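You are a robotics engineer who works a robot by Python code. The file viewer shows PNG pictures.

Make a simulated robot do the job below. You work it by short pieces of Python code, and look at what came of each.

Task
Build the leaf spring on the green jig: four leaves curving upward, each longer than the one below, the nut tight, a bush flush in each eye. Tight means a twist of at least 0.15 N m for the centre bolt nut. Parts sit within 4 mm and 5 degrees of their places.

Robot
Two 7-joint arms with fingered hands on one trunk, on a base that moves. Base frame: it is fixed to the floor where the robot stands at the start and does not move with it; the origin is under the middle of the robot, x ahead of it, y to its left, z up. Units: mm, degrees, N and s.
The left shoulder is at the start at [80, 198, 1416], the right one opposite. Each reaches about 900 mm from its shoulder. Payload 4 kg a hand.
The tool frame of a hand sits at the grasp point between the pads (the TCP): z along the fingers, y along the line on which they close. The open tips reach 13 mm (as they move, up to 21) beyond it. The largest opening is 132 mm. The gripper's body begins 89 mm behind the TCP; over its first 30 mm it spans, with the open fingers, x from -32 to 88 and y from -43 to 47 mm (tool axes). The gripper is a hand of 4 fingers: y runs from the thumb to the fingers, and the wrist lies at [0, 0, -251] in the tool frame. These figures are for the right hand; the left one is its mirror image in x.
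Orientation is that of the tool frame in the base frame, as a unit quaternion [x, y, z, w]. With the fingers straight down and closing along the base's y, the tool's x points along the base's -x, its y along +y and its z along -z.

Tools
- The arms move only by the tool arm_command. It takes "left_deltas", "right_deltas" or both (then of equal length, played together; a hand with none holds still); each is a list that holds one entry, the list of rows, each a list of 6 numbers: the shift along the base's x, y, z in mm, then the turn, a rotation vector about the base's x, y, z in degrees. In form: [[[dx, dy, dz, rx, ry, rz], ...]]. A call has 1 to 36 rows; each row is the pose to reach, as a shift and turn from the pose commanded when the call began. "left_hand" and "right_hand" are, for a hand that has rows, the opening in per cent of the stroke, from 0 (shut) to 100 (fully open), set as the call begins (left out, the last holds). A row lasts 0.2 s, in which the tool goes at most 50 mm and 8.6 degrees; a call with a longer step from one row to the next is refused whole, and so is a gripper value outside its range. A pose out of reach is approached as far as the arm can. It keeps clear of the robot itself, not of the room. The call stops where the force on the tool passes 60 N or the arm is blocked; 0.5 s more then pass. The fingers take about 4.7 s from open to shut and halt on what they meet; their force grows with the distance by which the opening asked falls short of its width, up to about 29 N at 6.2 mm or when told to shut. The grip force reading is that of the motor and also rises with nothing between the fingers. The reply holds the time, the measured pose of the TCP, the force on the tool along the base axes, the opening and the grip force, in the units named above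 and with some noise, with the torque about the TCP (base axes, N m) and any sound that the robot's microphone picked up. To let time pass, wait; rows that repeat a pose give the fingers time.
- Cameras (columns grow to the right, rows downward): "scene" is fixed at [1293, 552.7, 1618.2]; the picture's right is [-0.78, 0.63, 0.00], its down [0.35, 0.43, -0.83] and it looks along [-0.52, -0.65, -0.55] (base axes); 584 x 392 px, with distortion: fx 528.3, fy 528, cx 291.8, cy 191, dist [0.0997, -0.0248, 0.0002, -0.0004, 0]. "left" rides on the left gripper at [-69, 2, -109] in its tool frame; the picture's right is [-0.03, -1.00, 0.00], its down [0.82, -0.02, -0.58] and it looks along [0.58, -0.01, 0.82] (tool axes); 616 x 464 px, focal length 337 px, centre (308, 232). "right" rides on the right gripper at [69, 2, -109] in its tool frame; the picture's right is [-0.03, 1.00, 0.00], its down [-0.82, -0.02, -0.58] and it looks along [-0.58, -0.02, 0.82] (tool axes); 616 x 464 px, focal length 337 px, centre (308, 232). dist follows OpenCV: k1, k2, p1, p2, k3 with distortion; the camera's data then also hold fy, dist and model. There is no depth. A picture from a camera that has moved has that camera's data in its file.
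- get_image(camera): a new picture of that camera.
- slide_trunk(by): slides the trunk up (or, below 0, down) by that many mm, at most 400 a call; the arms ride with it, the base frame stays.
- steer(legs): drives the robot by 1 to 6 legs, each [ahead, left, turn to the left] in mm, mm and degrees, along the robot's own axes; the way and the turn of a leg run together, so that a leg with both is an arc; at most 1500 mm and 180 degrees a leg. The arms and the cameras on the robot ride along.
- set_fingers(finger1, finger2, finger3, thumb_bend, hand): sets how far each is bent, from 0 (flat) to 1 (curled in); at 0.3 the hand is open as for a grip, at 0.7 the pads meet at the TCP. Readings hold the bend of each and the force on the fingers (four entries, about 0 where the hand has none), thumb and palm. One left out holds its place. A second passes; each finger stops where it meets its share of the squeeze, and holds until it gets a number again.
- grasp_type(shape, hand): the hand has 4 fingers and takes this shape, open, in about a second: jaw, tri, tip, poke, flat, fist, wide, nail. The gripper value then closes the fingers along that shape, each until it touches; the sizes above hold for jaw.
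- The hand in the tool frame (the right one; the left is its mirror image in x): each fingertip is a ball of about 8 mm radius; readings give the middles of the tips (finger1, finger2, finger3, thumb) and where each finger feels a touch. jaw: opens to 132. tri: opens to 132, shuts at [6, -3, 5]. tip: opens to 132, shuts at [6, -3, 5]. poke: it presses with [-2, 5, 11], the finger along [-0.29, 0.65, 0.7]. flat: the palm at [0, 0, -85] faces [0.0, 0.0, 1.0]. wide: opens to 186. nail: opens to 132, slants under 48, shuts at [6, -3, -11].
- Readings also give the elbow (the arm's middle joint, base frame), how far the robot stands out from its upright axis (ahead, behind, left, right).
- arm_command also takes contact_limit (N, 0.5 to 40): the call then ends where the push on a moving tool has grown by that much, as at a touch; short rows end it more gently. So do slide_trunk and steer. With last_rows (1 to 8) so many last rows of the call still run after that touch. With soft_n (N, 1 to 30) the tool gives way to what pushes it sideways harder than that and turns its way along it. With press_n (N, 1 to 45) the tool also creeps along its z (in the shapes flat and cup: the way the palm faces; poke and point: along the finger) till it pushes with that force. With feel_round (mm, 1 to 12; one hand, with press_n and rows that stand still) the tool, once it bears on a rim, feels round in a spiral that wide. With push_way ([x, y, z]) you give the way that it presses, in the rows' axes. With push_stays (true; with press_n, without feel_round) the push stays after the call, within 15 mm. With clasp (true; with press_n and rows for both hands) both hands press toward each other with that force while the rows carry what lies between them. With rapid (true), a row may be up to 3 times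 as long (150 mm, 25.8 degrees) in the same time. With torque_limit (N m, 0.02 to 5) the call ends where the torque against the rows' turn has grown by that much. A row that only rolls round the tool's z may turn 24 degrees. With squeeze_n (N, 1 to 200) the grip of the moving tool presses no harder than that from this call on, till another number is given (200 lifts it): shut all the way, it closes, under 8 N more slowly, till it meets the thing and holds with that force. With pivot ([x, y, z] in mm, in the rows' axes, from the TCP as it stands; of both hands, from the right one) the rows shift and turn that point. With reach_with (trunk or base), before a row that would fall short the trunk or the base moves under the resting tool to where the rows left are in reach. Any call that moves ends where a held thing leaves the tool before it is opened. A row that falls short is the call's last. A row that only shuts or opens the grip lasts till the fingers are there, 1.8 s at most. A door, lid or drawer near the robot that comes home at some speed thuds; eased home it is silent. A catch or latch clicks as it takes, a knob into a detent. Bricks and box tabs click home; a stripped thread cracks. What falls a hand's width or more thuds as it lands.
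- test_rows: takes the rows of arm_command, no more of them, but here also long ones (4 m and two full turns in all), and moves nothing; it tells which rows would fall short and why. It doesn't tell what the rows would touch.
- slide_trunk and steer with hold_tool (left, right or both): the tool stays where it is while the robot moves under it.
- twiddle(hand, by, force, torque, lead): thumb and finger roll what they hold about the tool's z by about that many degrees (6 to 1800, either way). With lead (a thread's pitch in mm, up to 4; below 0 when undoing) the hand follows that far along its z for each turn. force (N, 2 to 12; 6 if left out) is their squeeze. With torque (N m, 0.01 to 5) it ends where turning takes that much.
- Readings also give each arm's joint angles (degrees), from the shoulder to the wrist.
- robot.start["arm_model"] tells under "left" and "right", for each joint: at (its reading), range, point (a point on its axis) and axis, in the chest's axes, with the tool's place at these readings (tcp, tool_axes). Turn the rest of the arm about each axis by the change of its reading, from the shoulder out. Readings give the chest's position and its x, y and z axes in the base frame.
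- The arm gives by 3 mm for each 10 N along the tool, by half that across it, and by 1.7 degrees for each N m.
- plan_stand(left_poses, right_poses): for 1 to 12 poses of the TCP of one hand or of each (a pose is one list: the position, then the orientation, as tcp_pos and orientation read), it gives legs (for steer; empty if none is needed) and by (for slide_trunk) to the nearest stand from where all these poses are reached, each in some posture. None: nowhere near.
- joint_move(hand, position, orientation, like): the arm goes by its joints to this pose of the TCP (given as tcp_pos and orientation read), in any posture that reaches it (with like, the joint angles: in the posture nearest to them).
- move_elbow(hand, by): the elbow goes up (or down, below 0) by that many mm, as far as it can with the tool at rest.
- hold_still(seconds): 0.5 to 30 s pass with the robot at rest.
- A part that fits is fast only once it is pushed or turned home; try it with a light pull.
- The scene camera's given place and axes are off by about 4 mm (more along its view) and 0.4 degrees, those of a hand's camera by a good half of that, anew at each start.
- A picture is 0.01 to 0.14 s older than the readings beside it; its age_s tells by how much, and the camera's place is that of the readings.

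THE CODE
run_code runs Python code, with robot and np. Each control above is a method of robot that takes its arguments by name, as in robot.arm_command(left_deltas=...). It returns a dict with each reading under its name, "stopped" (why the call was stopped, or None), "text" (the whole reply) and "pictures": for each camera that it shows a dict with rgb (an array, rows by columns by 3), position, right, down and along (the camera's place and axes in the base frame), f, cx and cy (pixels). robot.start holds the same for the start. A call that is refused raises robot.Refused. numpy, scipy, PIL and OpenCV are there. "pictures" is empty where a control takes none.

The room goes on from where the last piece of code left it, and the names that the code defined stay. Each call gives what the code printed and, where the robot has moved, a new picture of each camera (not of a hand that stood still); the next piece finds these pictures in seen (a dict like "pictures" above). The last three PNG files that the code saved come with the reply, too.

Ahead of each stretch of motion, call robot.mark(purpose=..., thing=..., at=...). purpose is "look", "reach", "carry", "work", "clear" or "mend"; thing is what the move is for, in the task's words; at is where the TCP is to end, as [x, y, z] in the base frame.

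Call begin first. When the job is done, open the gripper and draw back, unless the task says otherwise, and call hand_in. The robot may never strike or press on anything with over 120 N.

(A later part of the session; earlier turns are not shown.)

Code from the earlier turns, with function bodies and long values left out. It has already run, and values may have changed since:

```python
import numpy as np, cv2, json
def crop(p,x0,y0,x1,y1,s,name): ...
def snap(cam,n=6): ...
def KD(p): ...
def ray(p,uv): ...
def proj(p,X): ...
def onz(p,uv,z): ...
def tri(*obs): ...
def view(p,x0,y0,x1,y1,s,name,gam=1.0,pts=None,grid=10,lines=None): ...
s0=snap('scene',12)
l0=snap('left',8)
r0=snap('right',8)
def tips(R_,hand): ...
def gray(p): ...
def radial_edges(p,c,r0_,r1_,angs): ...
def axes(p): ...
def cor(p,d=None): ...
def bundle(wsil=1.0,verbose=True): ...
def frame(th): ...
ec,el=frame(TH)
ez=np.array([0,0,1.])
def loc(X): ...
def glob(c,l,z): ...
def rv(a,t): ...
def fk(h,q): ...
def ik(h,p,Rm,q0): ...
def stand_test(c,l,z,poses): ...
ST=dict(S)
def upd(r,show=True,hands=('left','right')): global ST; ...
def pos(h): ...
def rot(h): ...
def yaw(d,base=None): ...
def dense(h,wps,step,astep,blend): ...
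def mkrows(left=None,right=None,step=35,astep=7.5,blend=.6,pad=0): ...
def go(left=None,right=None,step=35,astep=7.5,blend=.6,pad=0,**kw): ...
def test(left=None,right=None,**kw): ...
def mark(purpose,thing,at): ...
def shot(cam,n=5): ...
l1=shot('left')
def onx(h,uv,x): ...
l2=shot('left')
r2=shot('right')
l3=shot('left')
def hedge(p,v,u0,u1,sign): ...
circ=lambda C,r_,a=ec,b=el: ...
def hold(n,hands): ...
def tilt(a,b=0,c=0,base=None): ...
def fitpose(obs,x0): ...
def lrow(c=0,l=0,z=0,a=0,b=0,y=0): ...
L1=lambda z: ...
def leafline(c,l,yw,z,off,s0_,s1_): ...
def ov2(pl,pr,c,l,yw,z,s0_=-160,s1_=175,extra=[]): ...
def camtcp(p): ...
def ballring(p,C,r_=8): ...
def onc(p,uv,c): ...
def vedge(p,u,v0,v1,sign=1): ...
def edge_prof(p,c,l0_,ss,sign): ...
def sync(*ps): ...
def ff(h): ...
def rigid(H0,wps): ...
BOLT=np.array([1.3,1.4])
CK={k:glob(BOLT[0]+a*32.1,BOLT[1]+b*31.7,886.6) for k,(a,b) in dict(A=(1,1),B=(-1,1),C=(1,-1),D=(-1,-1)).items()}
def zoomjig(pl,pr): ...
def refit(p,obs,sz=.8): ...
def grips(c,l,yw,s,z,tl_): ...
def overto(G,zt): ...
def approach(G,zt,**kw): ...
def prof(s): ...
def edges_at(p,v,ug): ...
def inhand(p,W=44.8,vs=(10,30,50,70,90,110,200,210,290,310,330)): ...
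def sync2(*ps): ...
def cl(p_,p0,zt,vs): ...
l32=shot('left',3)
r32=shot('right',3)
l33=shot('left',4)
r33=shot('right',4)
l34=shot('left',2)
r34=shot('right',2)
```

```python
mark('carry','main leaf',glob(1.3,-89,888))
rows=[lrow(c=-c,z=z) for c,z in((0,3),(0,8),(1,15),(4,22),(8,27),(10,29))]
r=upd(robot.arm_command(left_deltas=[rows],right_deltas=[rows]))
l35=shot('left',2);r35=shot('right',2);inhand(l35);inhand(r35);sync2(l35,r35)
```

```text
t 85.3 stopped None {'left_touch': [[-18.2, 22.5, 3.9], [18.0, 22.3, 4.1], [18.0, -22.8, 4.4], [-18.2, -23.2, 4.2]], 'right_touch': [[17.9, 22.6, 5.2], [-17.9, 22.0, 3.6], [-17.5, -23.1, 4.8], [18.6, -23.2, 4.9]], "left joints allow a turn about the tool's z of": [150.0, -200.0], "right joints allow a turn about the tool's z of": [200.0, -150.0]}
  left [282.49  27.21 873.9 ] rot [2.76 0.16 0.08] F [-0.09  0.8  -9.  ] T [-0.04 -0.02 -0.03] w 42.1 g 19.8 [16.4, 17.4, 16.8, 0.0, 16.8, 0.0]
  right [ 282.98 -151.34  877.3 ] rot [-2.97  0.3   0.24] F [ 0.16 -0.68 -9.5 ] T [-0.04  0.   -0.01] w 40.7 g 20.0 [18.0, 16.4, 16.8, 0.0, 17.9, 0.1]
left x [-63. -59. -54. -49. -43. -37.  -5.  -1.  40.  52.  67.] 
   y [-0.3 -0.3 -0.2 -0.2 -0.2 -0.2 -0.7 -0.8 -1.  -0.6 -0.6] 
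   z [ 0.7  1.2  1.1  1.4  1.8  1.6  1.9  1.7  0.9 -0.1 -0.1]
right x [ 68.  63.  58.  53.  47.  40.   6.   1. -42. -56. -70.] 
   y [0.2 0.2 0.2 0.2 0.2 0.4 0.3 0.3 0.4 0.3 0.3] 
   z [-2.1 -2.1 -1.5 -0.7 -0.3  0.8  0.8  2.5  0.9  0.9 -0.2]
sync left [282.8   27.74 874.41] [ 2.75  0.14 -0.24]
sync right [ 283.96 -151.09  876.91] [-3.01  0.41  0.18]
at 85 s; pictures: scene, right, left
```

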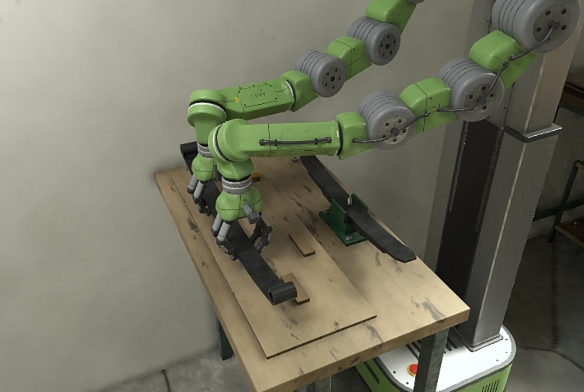

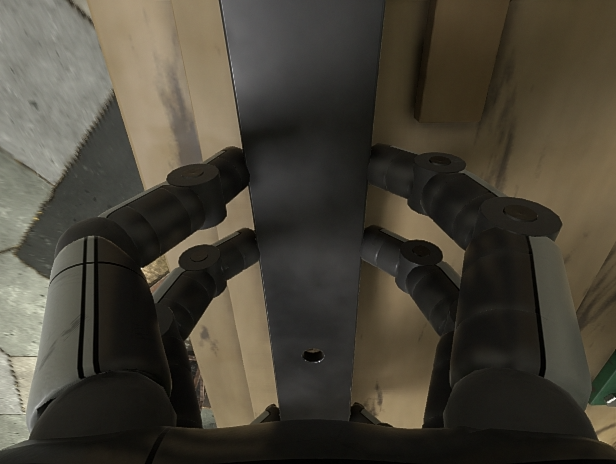

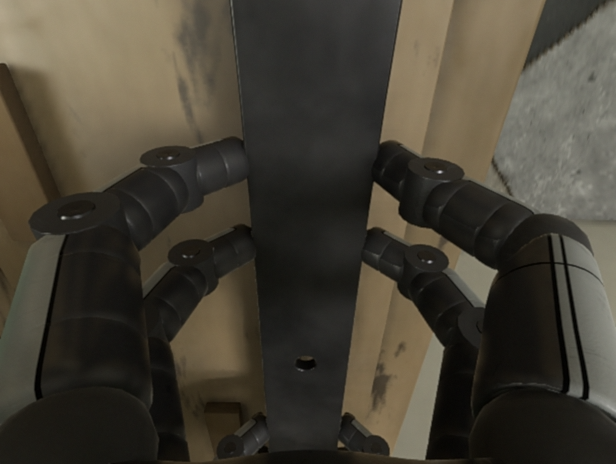

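```python
H0=tri((cor(l35),(306,363)),(cor(r35),(313.3,356)))[0];print(loc(H0))
W=rigid(H0,[(glob(220,-48,900),(.3,0,0)),(glob(100,-20,921),(.6,0,-.1)),(glob(1.6,1.4,917.5),(.7,0,-.25))])
t=robot.test_rows(**mkrows(**W,step=17,blend=1.2))['text'];print(t[:100]);assert t.startswith('every')
r=go(**W,step=17,blend=1.2)
l36=shot('left',3);r36=shot('right',3);sync2(l36,r36);zoomjig(l36,r36);inhand(l36);inhand(r36)
```

```text
[284.02 -61.05 873.59]
every row is in reach
left fingertips at the last pose, as now bent (base frame): [[544.0, -67.0, 91
t 90.9 stopped None {'left_touch': [[-18.3, 21.8, 4.7], [18.3, 22.4, 5.4], [18.2, -24.0, 4.4], [-18.0, -23.4, 5.1]], 'right_touch': [[17.7, 22.3, 4.1], [-17.9, 21.8, 4.0], [-17.7, -22.6, 4.3], [18.6, -23.0, 5.2]], "left joints allow a turn about the tool's z of": [130.0, -230.0], "right joints allow a turn about the tool's z of": [210.0, -150.0]}
  left [ -0.08  89.21 919.6 ] rot [ 3.44 -0.09 -0.09] F [ 0.33  1.21 -7.9 ] T [-0.06  0.03  0.03] w 41.7 g 19.9 [16.6, 17.0, 17.1, 0.0, 16.5, 0.0]
  right [ -0.45 -88.31 919.  ] rot [-2.38  0.13 -0.09] F [-0.79 -1.42 -9.5 ] T [-0.04  0.01 -0.05] w 40.6 g 20.7 [18.2, 16.6, 17.0, 0.0, 18.0, 0.0]
sync left [  0.37  89.61 919.73] [ 3.44  0.07 -0.18]
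sync right [  0.   -88.44 919.2 ] [-2.49  0.32  0.01]
left x [-63. -59. -54. -49. -43. -37. -11.  -7.  27.  37.  50.] 
   y [-0.5 -0.4 -0.4 -0.5 -0.5 -0.4  0.2  0.2 -0.3  0.  -0.2] 
   z [  1.3   1.7   1.8   1.9   2.2   2.5  -8.5  -8.4 -12.8 -13.8 -13.3]
right x [ 68.  63.  58.  52.  47.  40.  14.  10. -28. -38. -53.] 
   y [ 0.4  0.3  0.4  0.3  0.4  0.5  0.2  0.1 -0.2 -0.2 -0.6] 
   z [ -1.9  -1.7  -1.4  -0.6   0.1   0.4 -11.7 -11.7 -13.7 -14.7 -13.2]
at 91 s; pictures: scene, right, left, a.png, b.png
```

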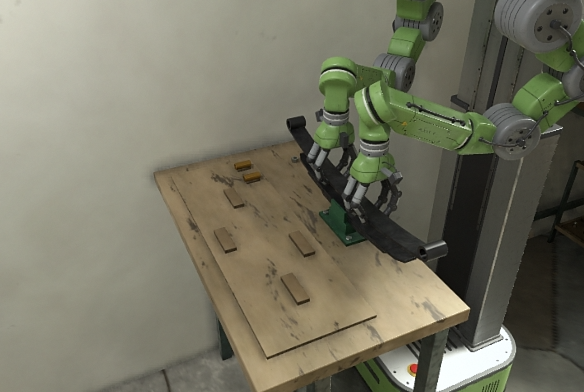

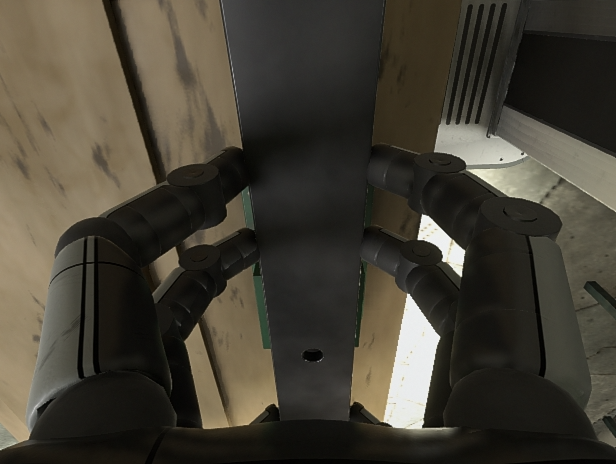

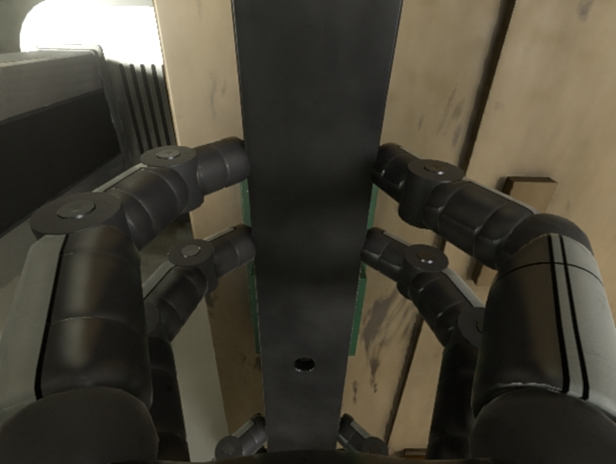

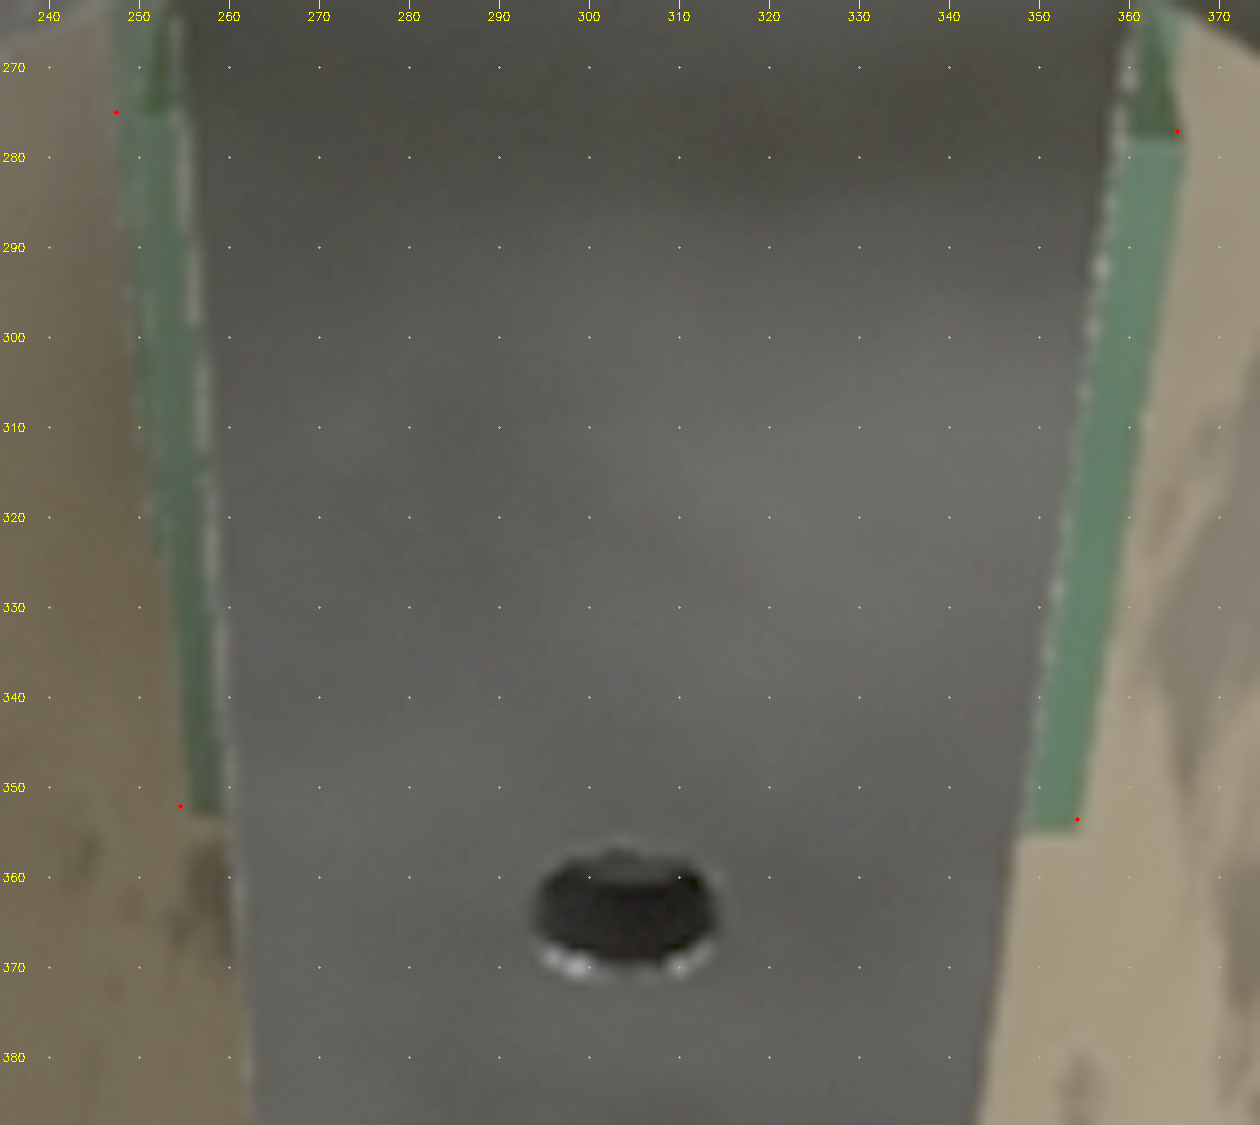

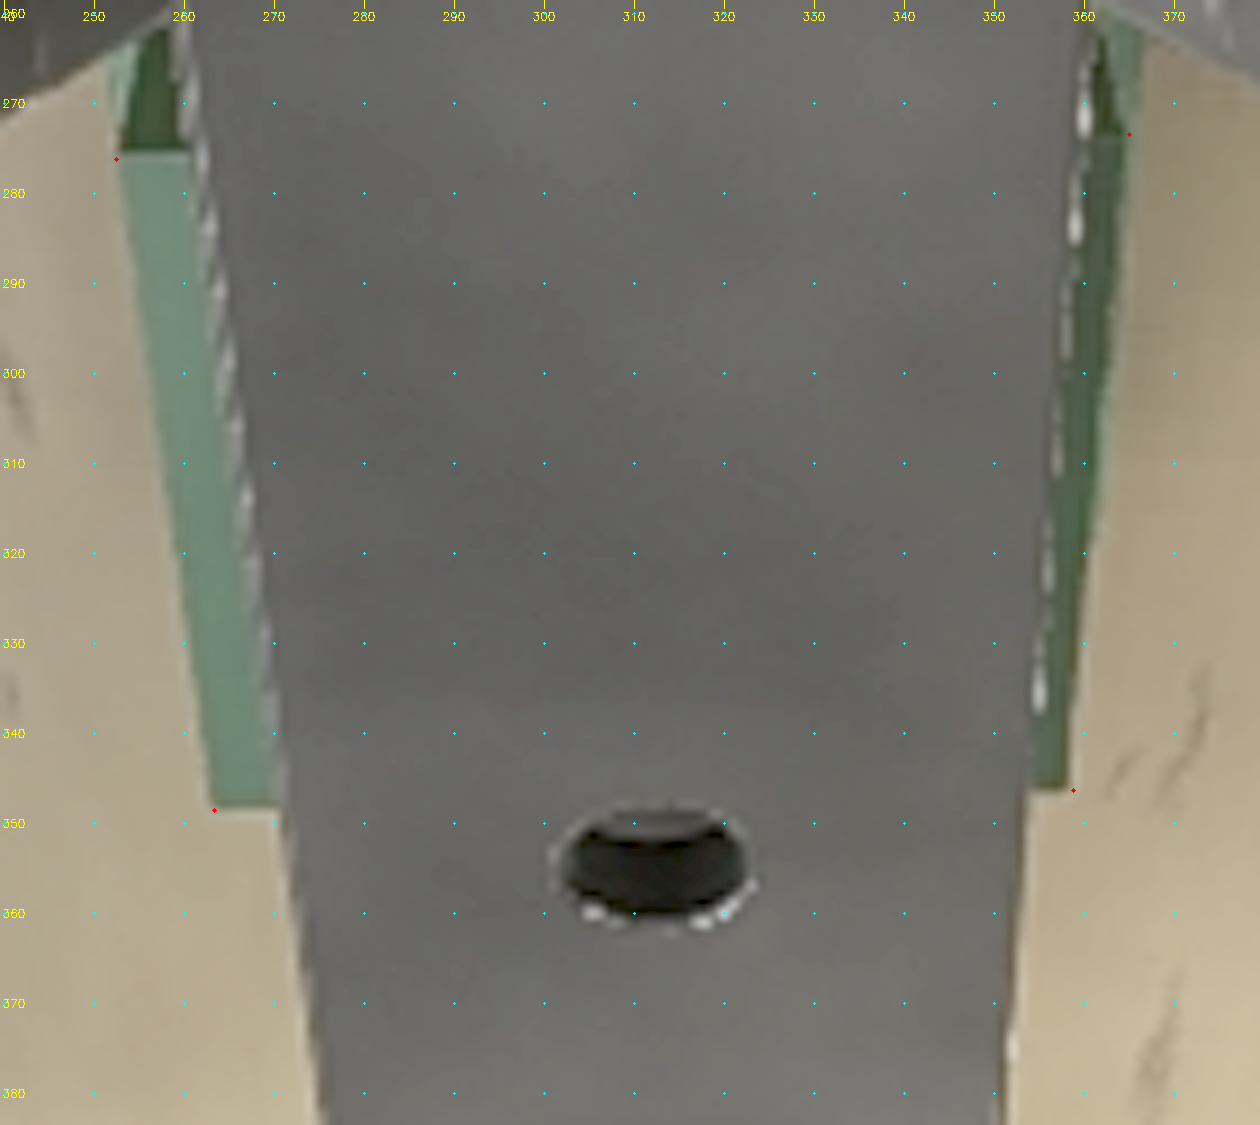

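```python
pl=refit(l36,[(CK['A'],(366.2,278)),(CK['B'],(249.5,275.4)),(CK['C'],(354.3,355)),(CK['D'],(255.7,353.2))])
pr=refit(r36,[(CK['A'],(263,348.3)),(CK['B'],(358.2,346.4)),(CK['C'],(252.5,275.4)),(CK['D'],(364.7,273.5))])
X,e=tri((pl,(304,363.3)),(pr,(312,354.5)));print(loc(X),e)
d=BOLT-loc(X)[:2]-[.1,0];assert np.abs(d).max()<2.5
dz=X[2]-886
rows=[lrow(d[0]*.6,d[1]*.6,-3)]+[lrow(d[0],d[1],-z) for z in [6,9,12,16,20,24,dz-4,dz-1.5,dz]]
r=upd(robot.arm_command(left_deltas=[rows],right_deltas=[rows],contact_limit=9))
l37=shot('left',3);r37=shot('right',3);sync2(l37,r37);zoomjig(l37,r37)
```

```text
shift [-0.64  0.77  0.04] [ 0.1  0.2 -0.7  0.7  0.8 -0.7 -0.1 -0.4]
shift [-0.15  0.04  0.17] [ 0.1 -0.   0.3 -0.3 -0.3  0.6 -0.  -0.3]
[  0.25   0.56 917.02] [array([0.2, 0. ]), array([ 0.2, -0. ])]
t 93.7 stopped stopped in row 10 (right hand): the force on the tool changed by as much as was asked; the commanded pose now lies on the row's line, as far along as the tool got {'left_touch': [[-18.3, 22.4, 4.8], [17.9, 22.0, 4.7], [18.2, -23.1, 3.4], [-18.1, -22.6, 4.5]], 'right_touch': [[18.1, 22.1, 4.9], [-17.6, 21.7, 4.1], [-17.4, -23.9, 5.1], [18.8, -22.7, 4.6]], "left joints allow a turn about the tool's z of": [140.0, -230.0], "right joints allow a turn about the tool's z of": [210.0, -150.0], 'stopped in row 10 (right hand)': "the force on the tool changed by as much as was asked; the commanded pose now lies on the row's line, as far along as the tool got"}
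  left [  0.43  91.39 891.1 ] rot [ 3.44 -0.09 -0.09] F [ 0.3   2.64 -8.2 ] T [-0.04  0.    0.03] w 41.8 g 20.1 [17.0, 16.7, 17.4, 0.1, 16.6, 0.1]
  right [  0.33 -86.38 891.8 ] rot [-2.45  0.04  0.  ] F [ 0.26 -3.23 -9.2 ] T [-0.04 -0.01 -0.02] w 40.0 g 19.9 [18.1, 16.9, 16.9, 0.1, 17.7, 0.0]
sync left [  0.58  91.8  891.6 ] [ 3.49  0.05 -0.05]
sync right [  1.35 -86.31 891.56] [-2.57  0.04 -0.02]
at 94 s; pictures: scene, right, left, a.png, b.png
```

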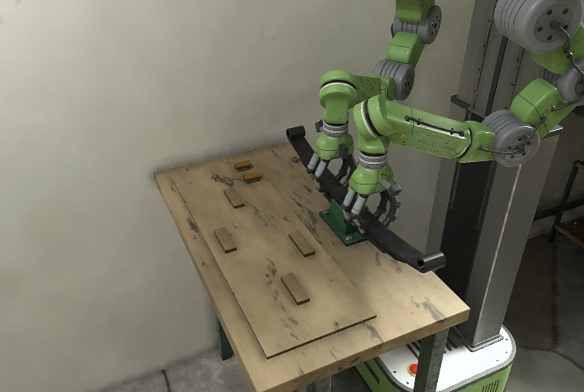

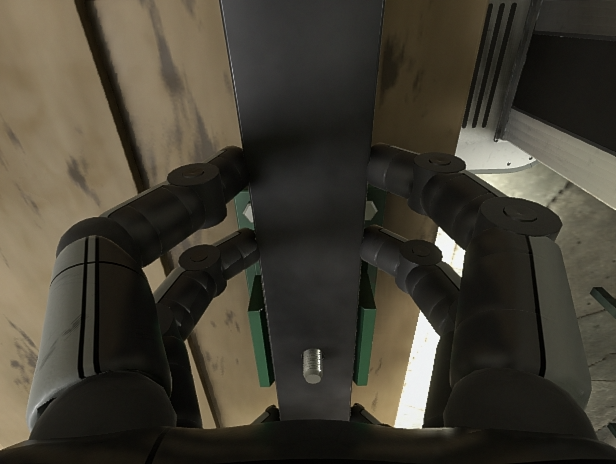

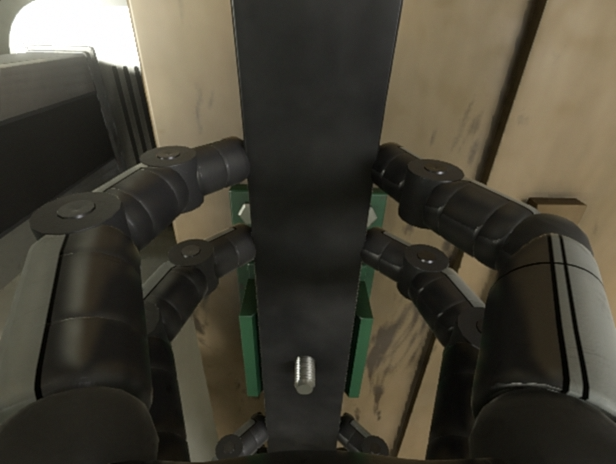

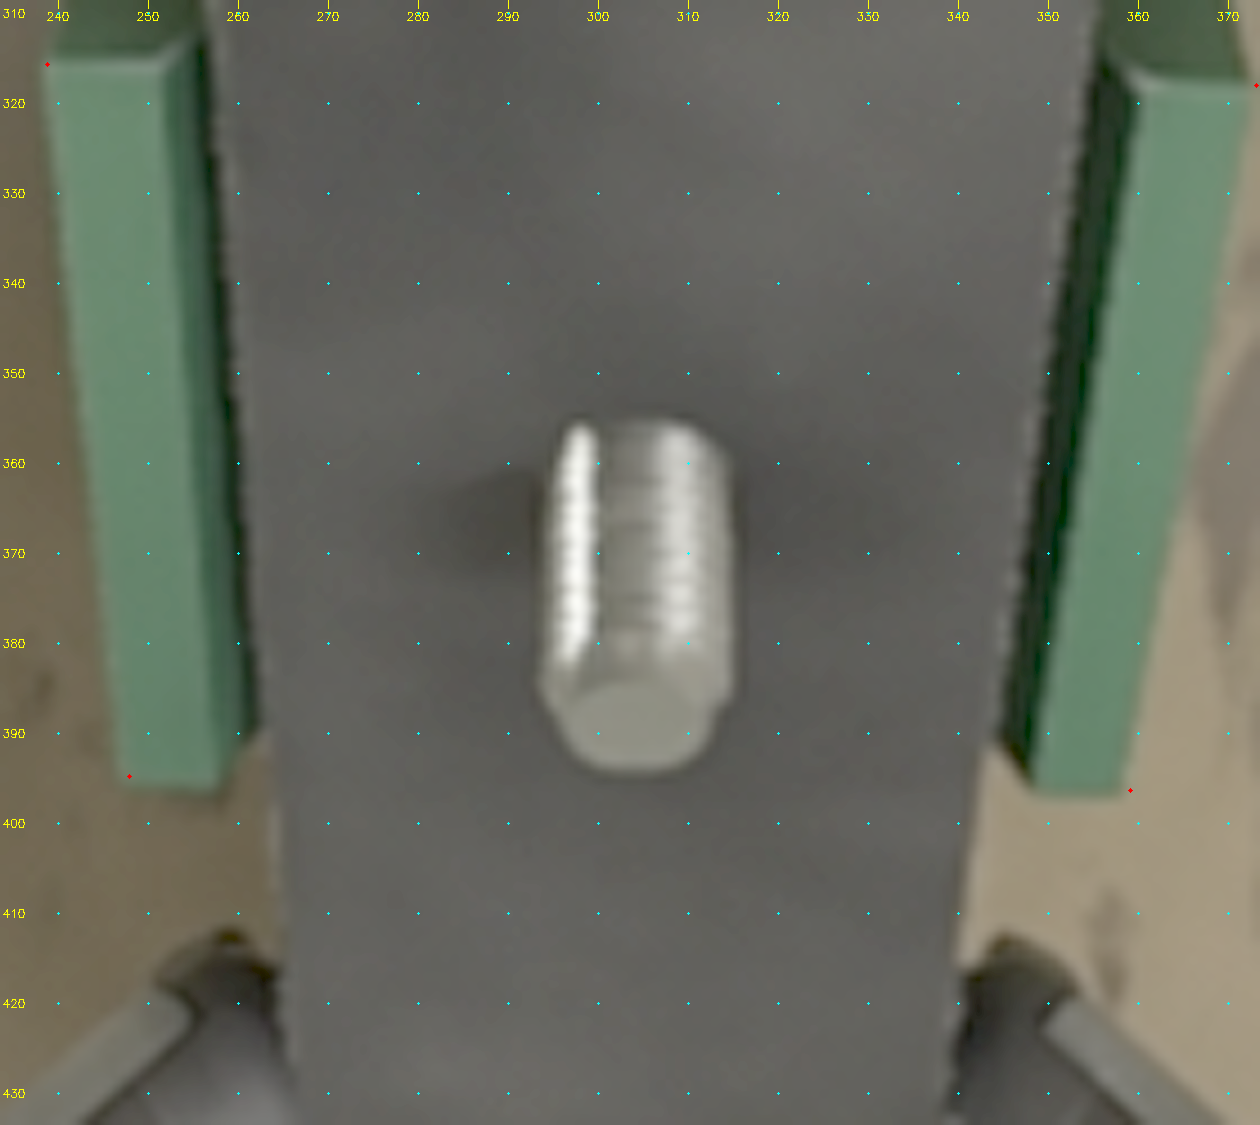

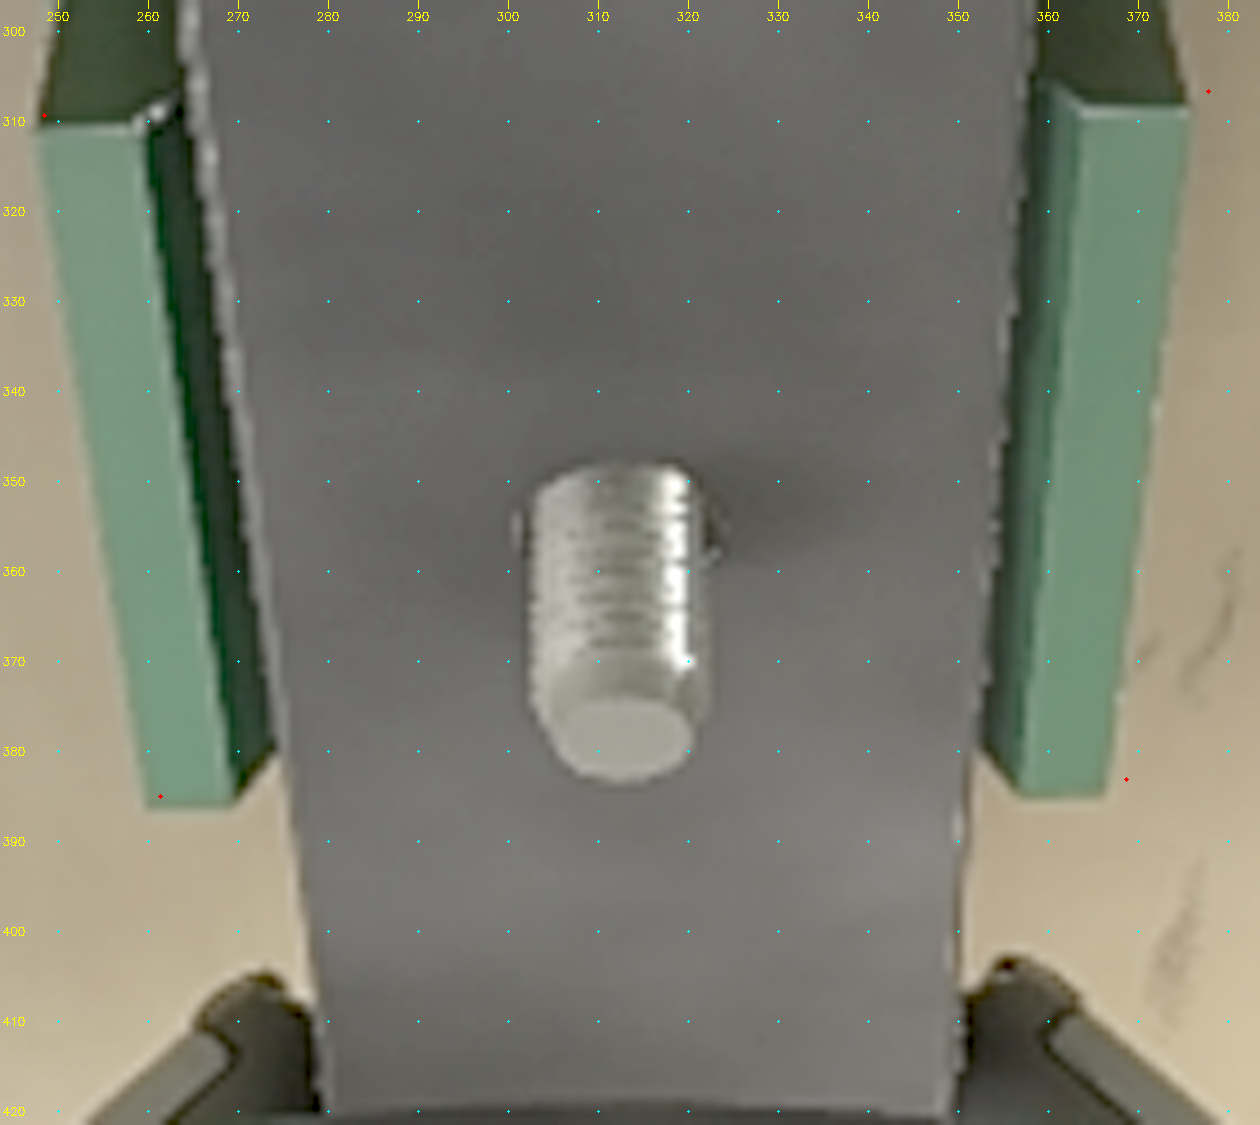

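```python
mark('clear','main leaf',pos('right')-[0,0,2])
rows=[lrow(.2,-.4,-2.2)]*4
r=upd(robot.arm_command(left_deltas=[rows],right_deltas=[rows],left_hand=42,right_hand=42))
l38=shot('left',3);r38=shot('right',3);s38=shot('scene',10);sync2(l38,r38);zoomjig(l38,r38)
view(cor(r2),555,0,616,50,16,'c.png',.6,grid=5)
```

```text
t 94.8 stopped None {'left_mean force': [-0.15, 0.36, 0.05], 'right_mean force': [0.67, -0.75, -0.3], "left joints allow a turn about the tool's z of": [140.0, -230.0], "right joints allow a turn about the tool's z of": [210.0, -150.0]}
  left [ -0.41  89.75 889.7 ] rot [ 3.69 -0.14 -0.25] F [-0.45  0.61 -0.2 ] T [-0.04  0.02  0.  ] w 55.3 g 0.0 [0.0, 0.1, 0.0, 0.1, 0.0, 0.1]
  right [ -0.92 -86.77 889.8 ] rot [-2.36 -0.03  0.  ] F [-0.03 -0.32  0.7 ] T [ 0.   -0.01 -0.01] w 54.8 g 0.1 [0.0, 0.0, 0.0, 0.0, 0.0, 0.1]
sync left [ -0.3   90.36 889.68] [ 3.62 -0.1  -0.16]
sync right [  0.22 -86.57 889.42] [-2.38 -0.07 -0.01]
at 95 s; pictures: scene, right, left, a.png, b.png, c.png
```

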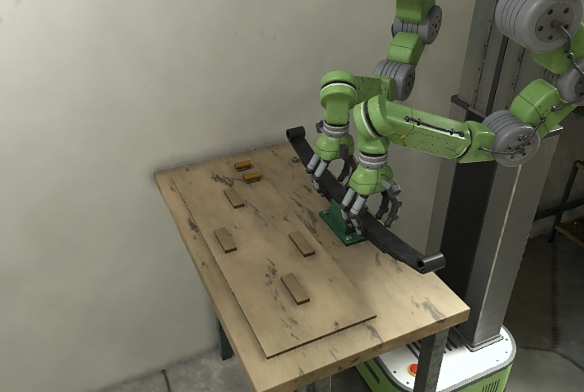

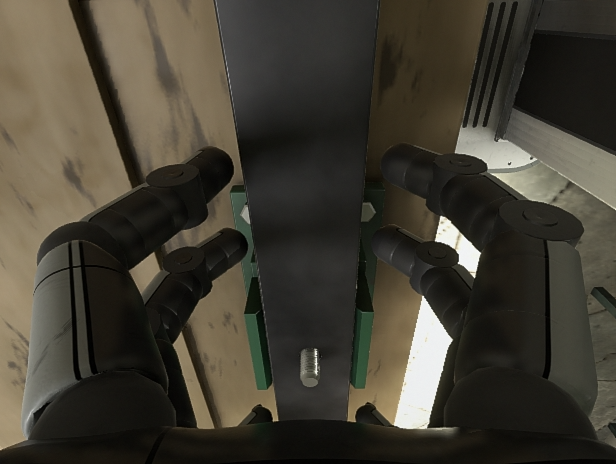

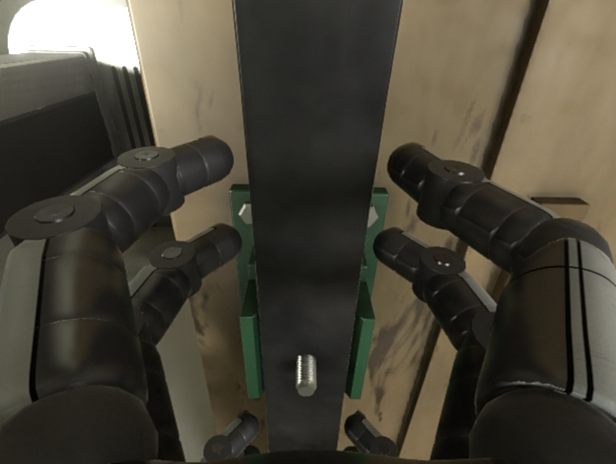

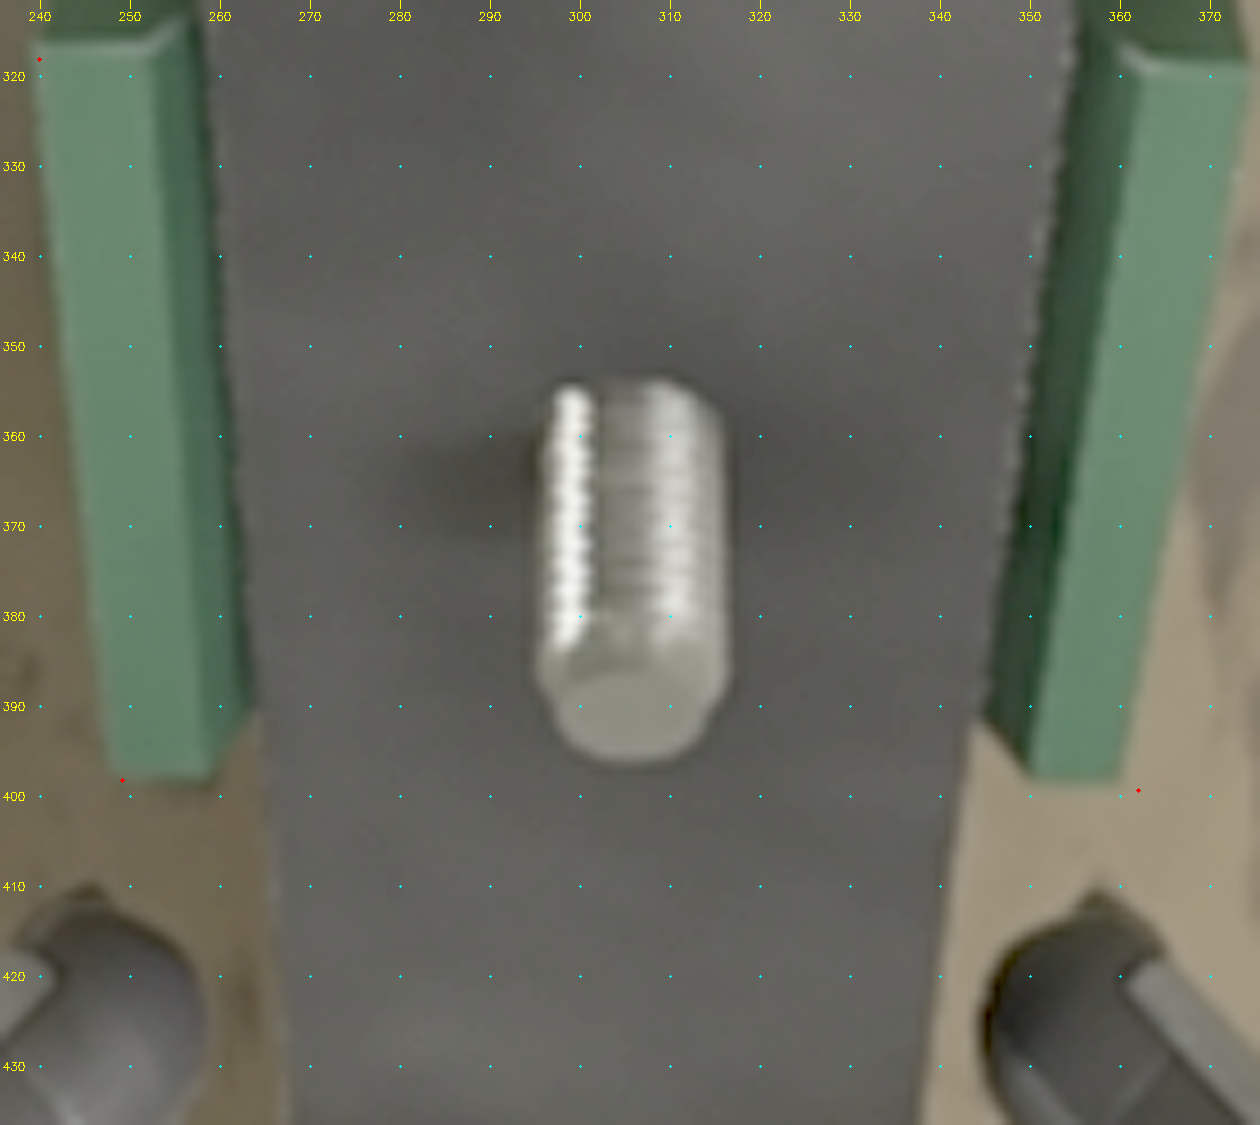

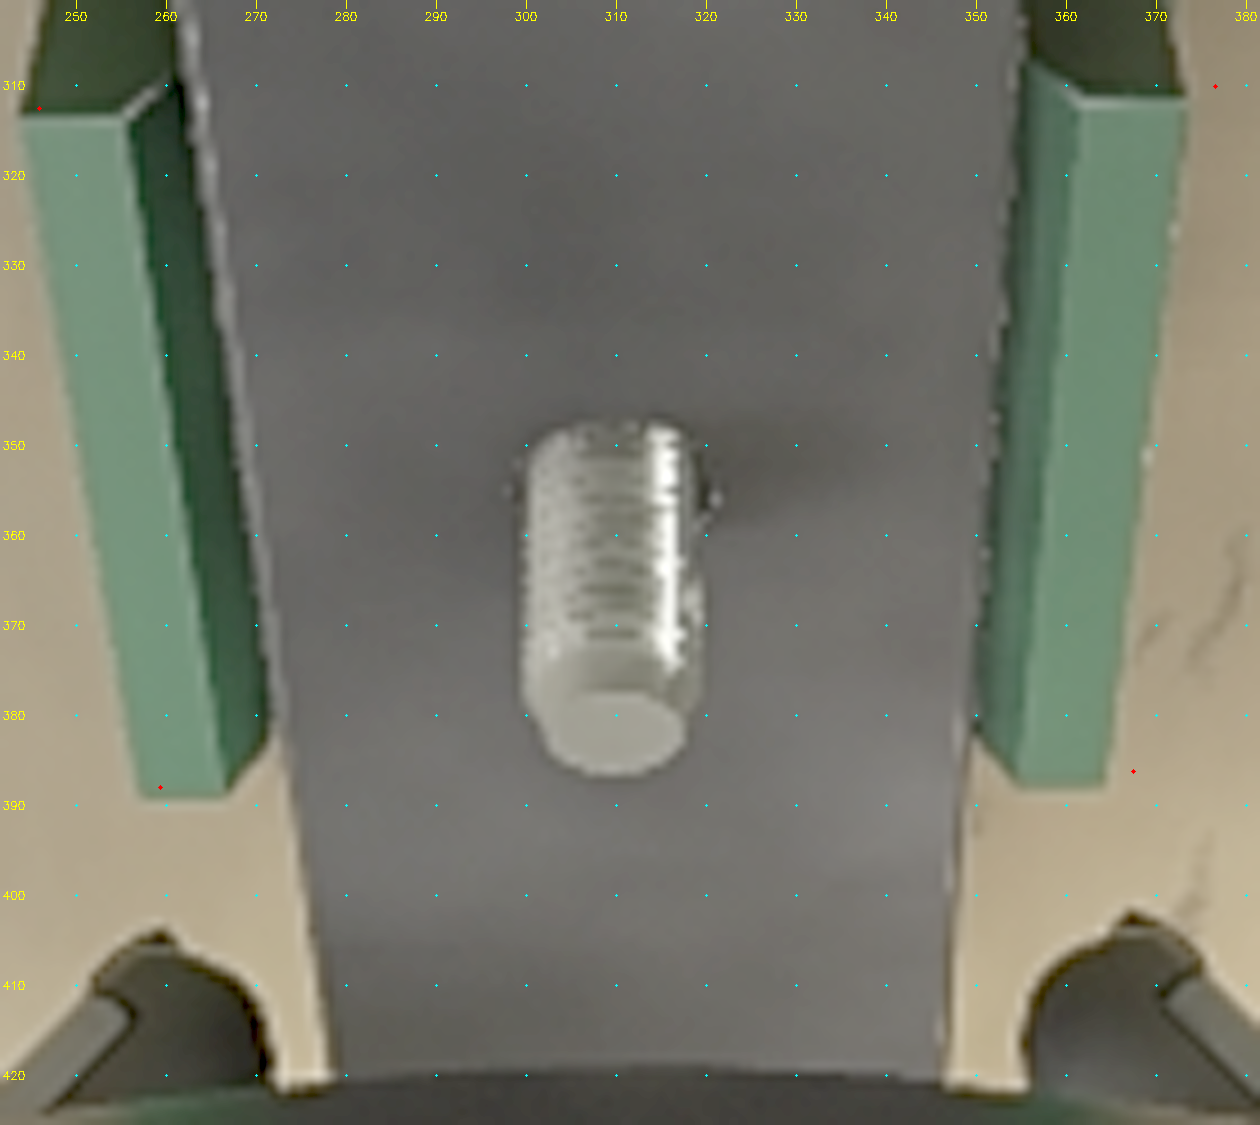

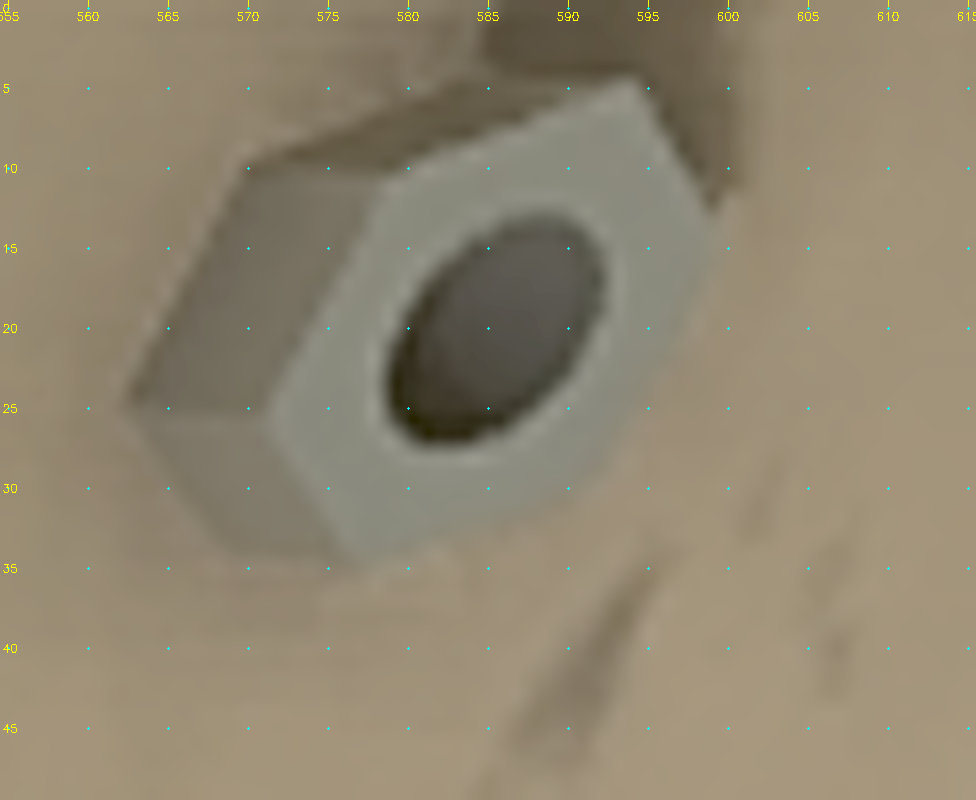

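```python
p=cor(r2)
hexp=np.array([loc(onz(p,uv,831.3)) for uv in [(594.2,4.2),(599.5,13.5),(592,29),(576.7,35),(571.2,25.5),(578.3,10.4)]]);C=hexp.mean(0);print(C,np.linalg.norm(hexp-C,axis=1),np.degrees(np.arctan2(*(hexp-C)[:,1::-1].T)))
for z in(820,821,822,823): print(z,proj(p,glob(*hexp[4,:2],z)),proj(p,glob(*hexp[5,:2],z)))
print('hole',[loc(onz(p,uv,831.3))[:2]-C[:2] for uv in[(592.5,17.5),(578.5,23)]])
for p_,uvs in((l2,[(510,171),(560,168),(610,165)]),(l1,[(185,224),(260,232)]),(r0,[(220,5),(220,70)]),(l0,[(418,207),(380,275)]),(l3,[(560,180),(610,176)])):
    print([loc(onz(cor(p_),uv,0))[:2].round(0).tolist() for uv in uvs])
print([loc(onz(cor(s0),uv,0))[:2].round(0).tolist() for uv in[(110,388),(210,346)]])
wl=[[glob(c,-455,0) for c in np.linspace(-700,900,30)]]
view(cor(l2),0,0,616,464,2,'a.png',.6,grid=50,lines=wl);view(cor(r0),0,0,616,464,2,'b.png',.6,grid=50,lines=[wl[0][8:]])
view(cor(s38),270,40,460,290,5,'c.png',.6,lines=[circ(glob(1.3+o,1.4+k*295.3,934),rr,el,ez) for o in(-22.4,22.4) for rr in(8.5,15.5) for k in(-1,1)])
```

```text
[ -16.13 -335.58  831.3 ] [11.02 10.69 11.12 11.23 10.72 11.04] [-102.68 -156.93  142.04   78.25   21.14  -37.77]
820 [562.93  24.43] [569.62   9.79]
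821 [563.64  24.52] [570.37   9.84]
822 [564.35  24.61] [571.12   9.89]
823 [565.07  24.71] [571.87   9.95]
hole [array([-5.33, -1.49]), array([4.63, 2.19])]
[[900.0, -454.0], [1080.0, -461.0], [1259.0, -468.0]]
[[-469.0, -451.0], [-161.0, -454.0]]
[[-196.0, -464.0], [-34.0, -454.0]]
[[-485.0, -450.0], [-869.0, -441.0]]
[[1008.0, -447.0], [1171.0, -450.0]]
[[638.0, -462.0], [273.0, -482.0]]
at 95 s; pictures: a.png, b.png, c.png
```

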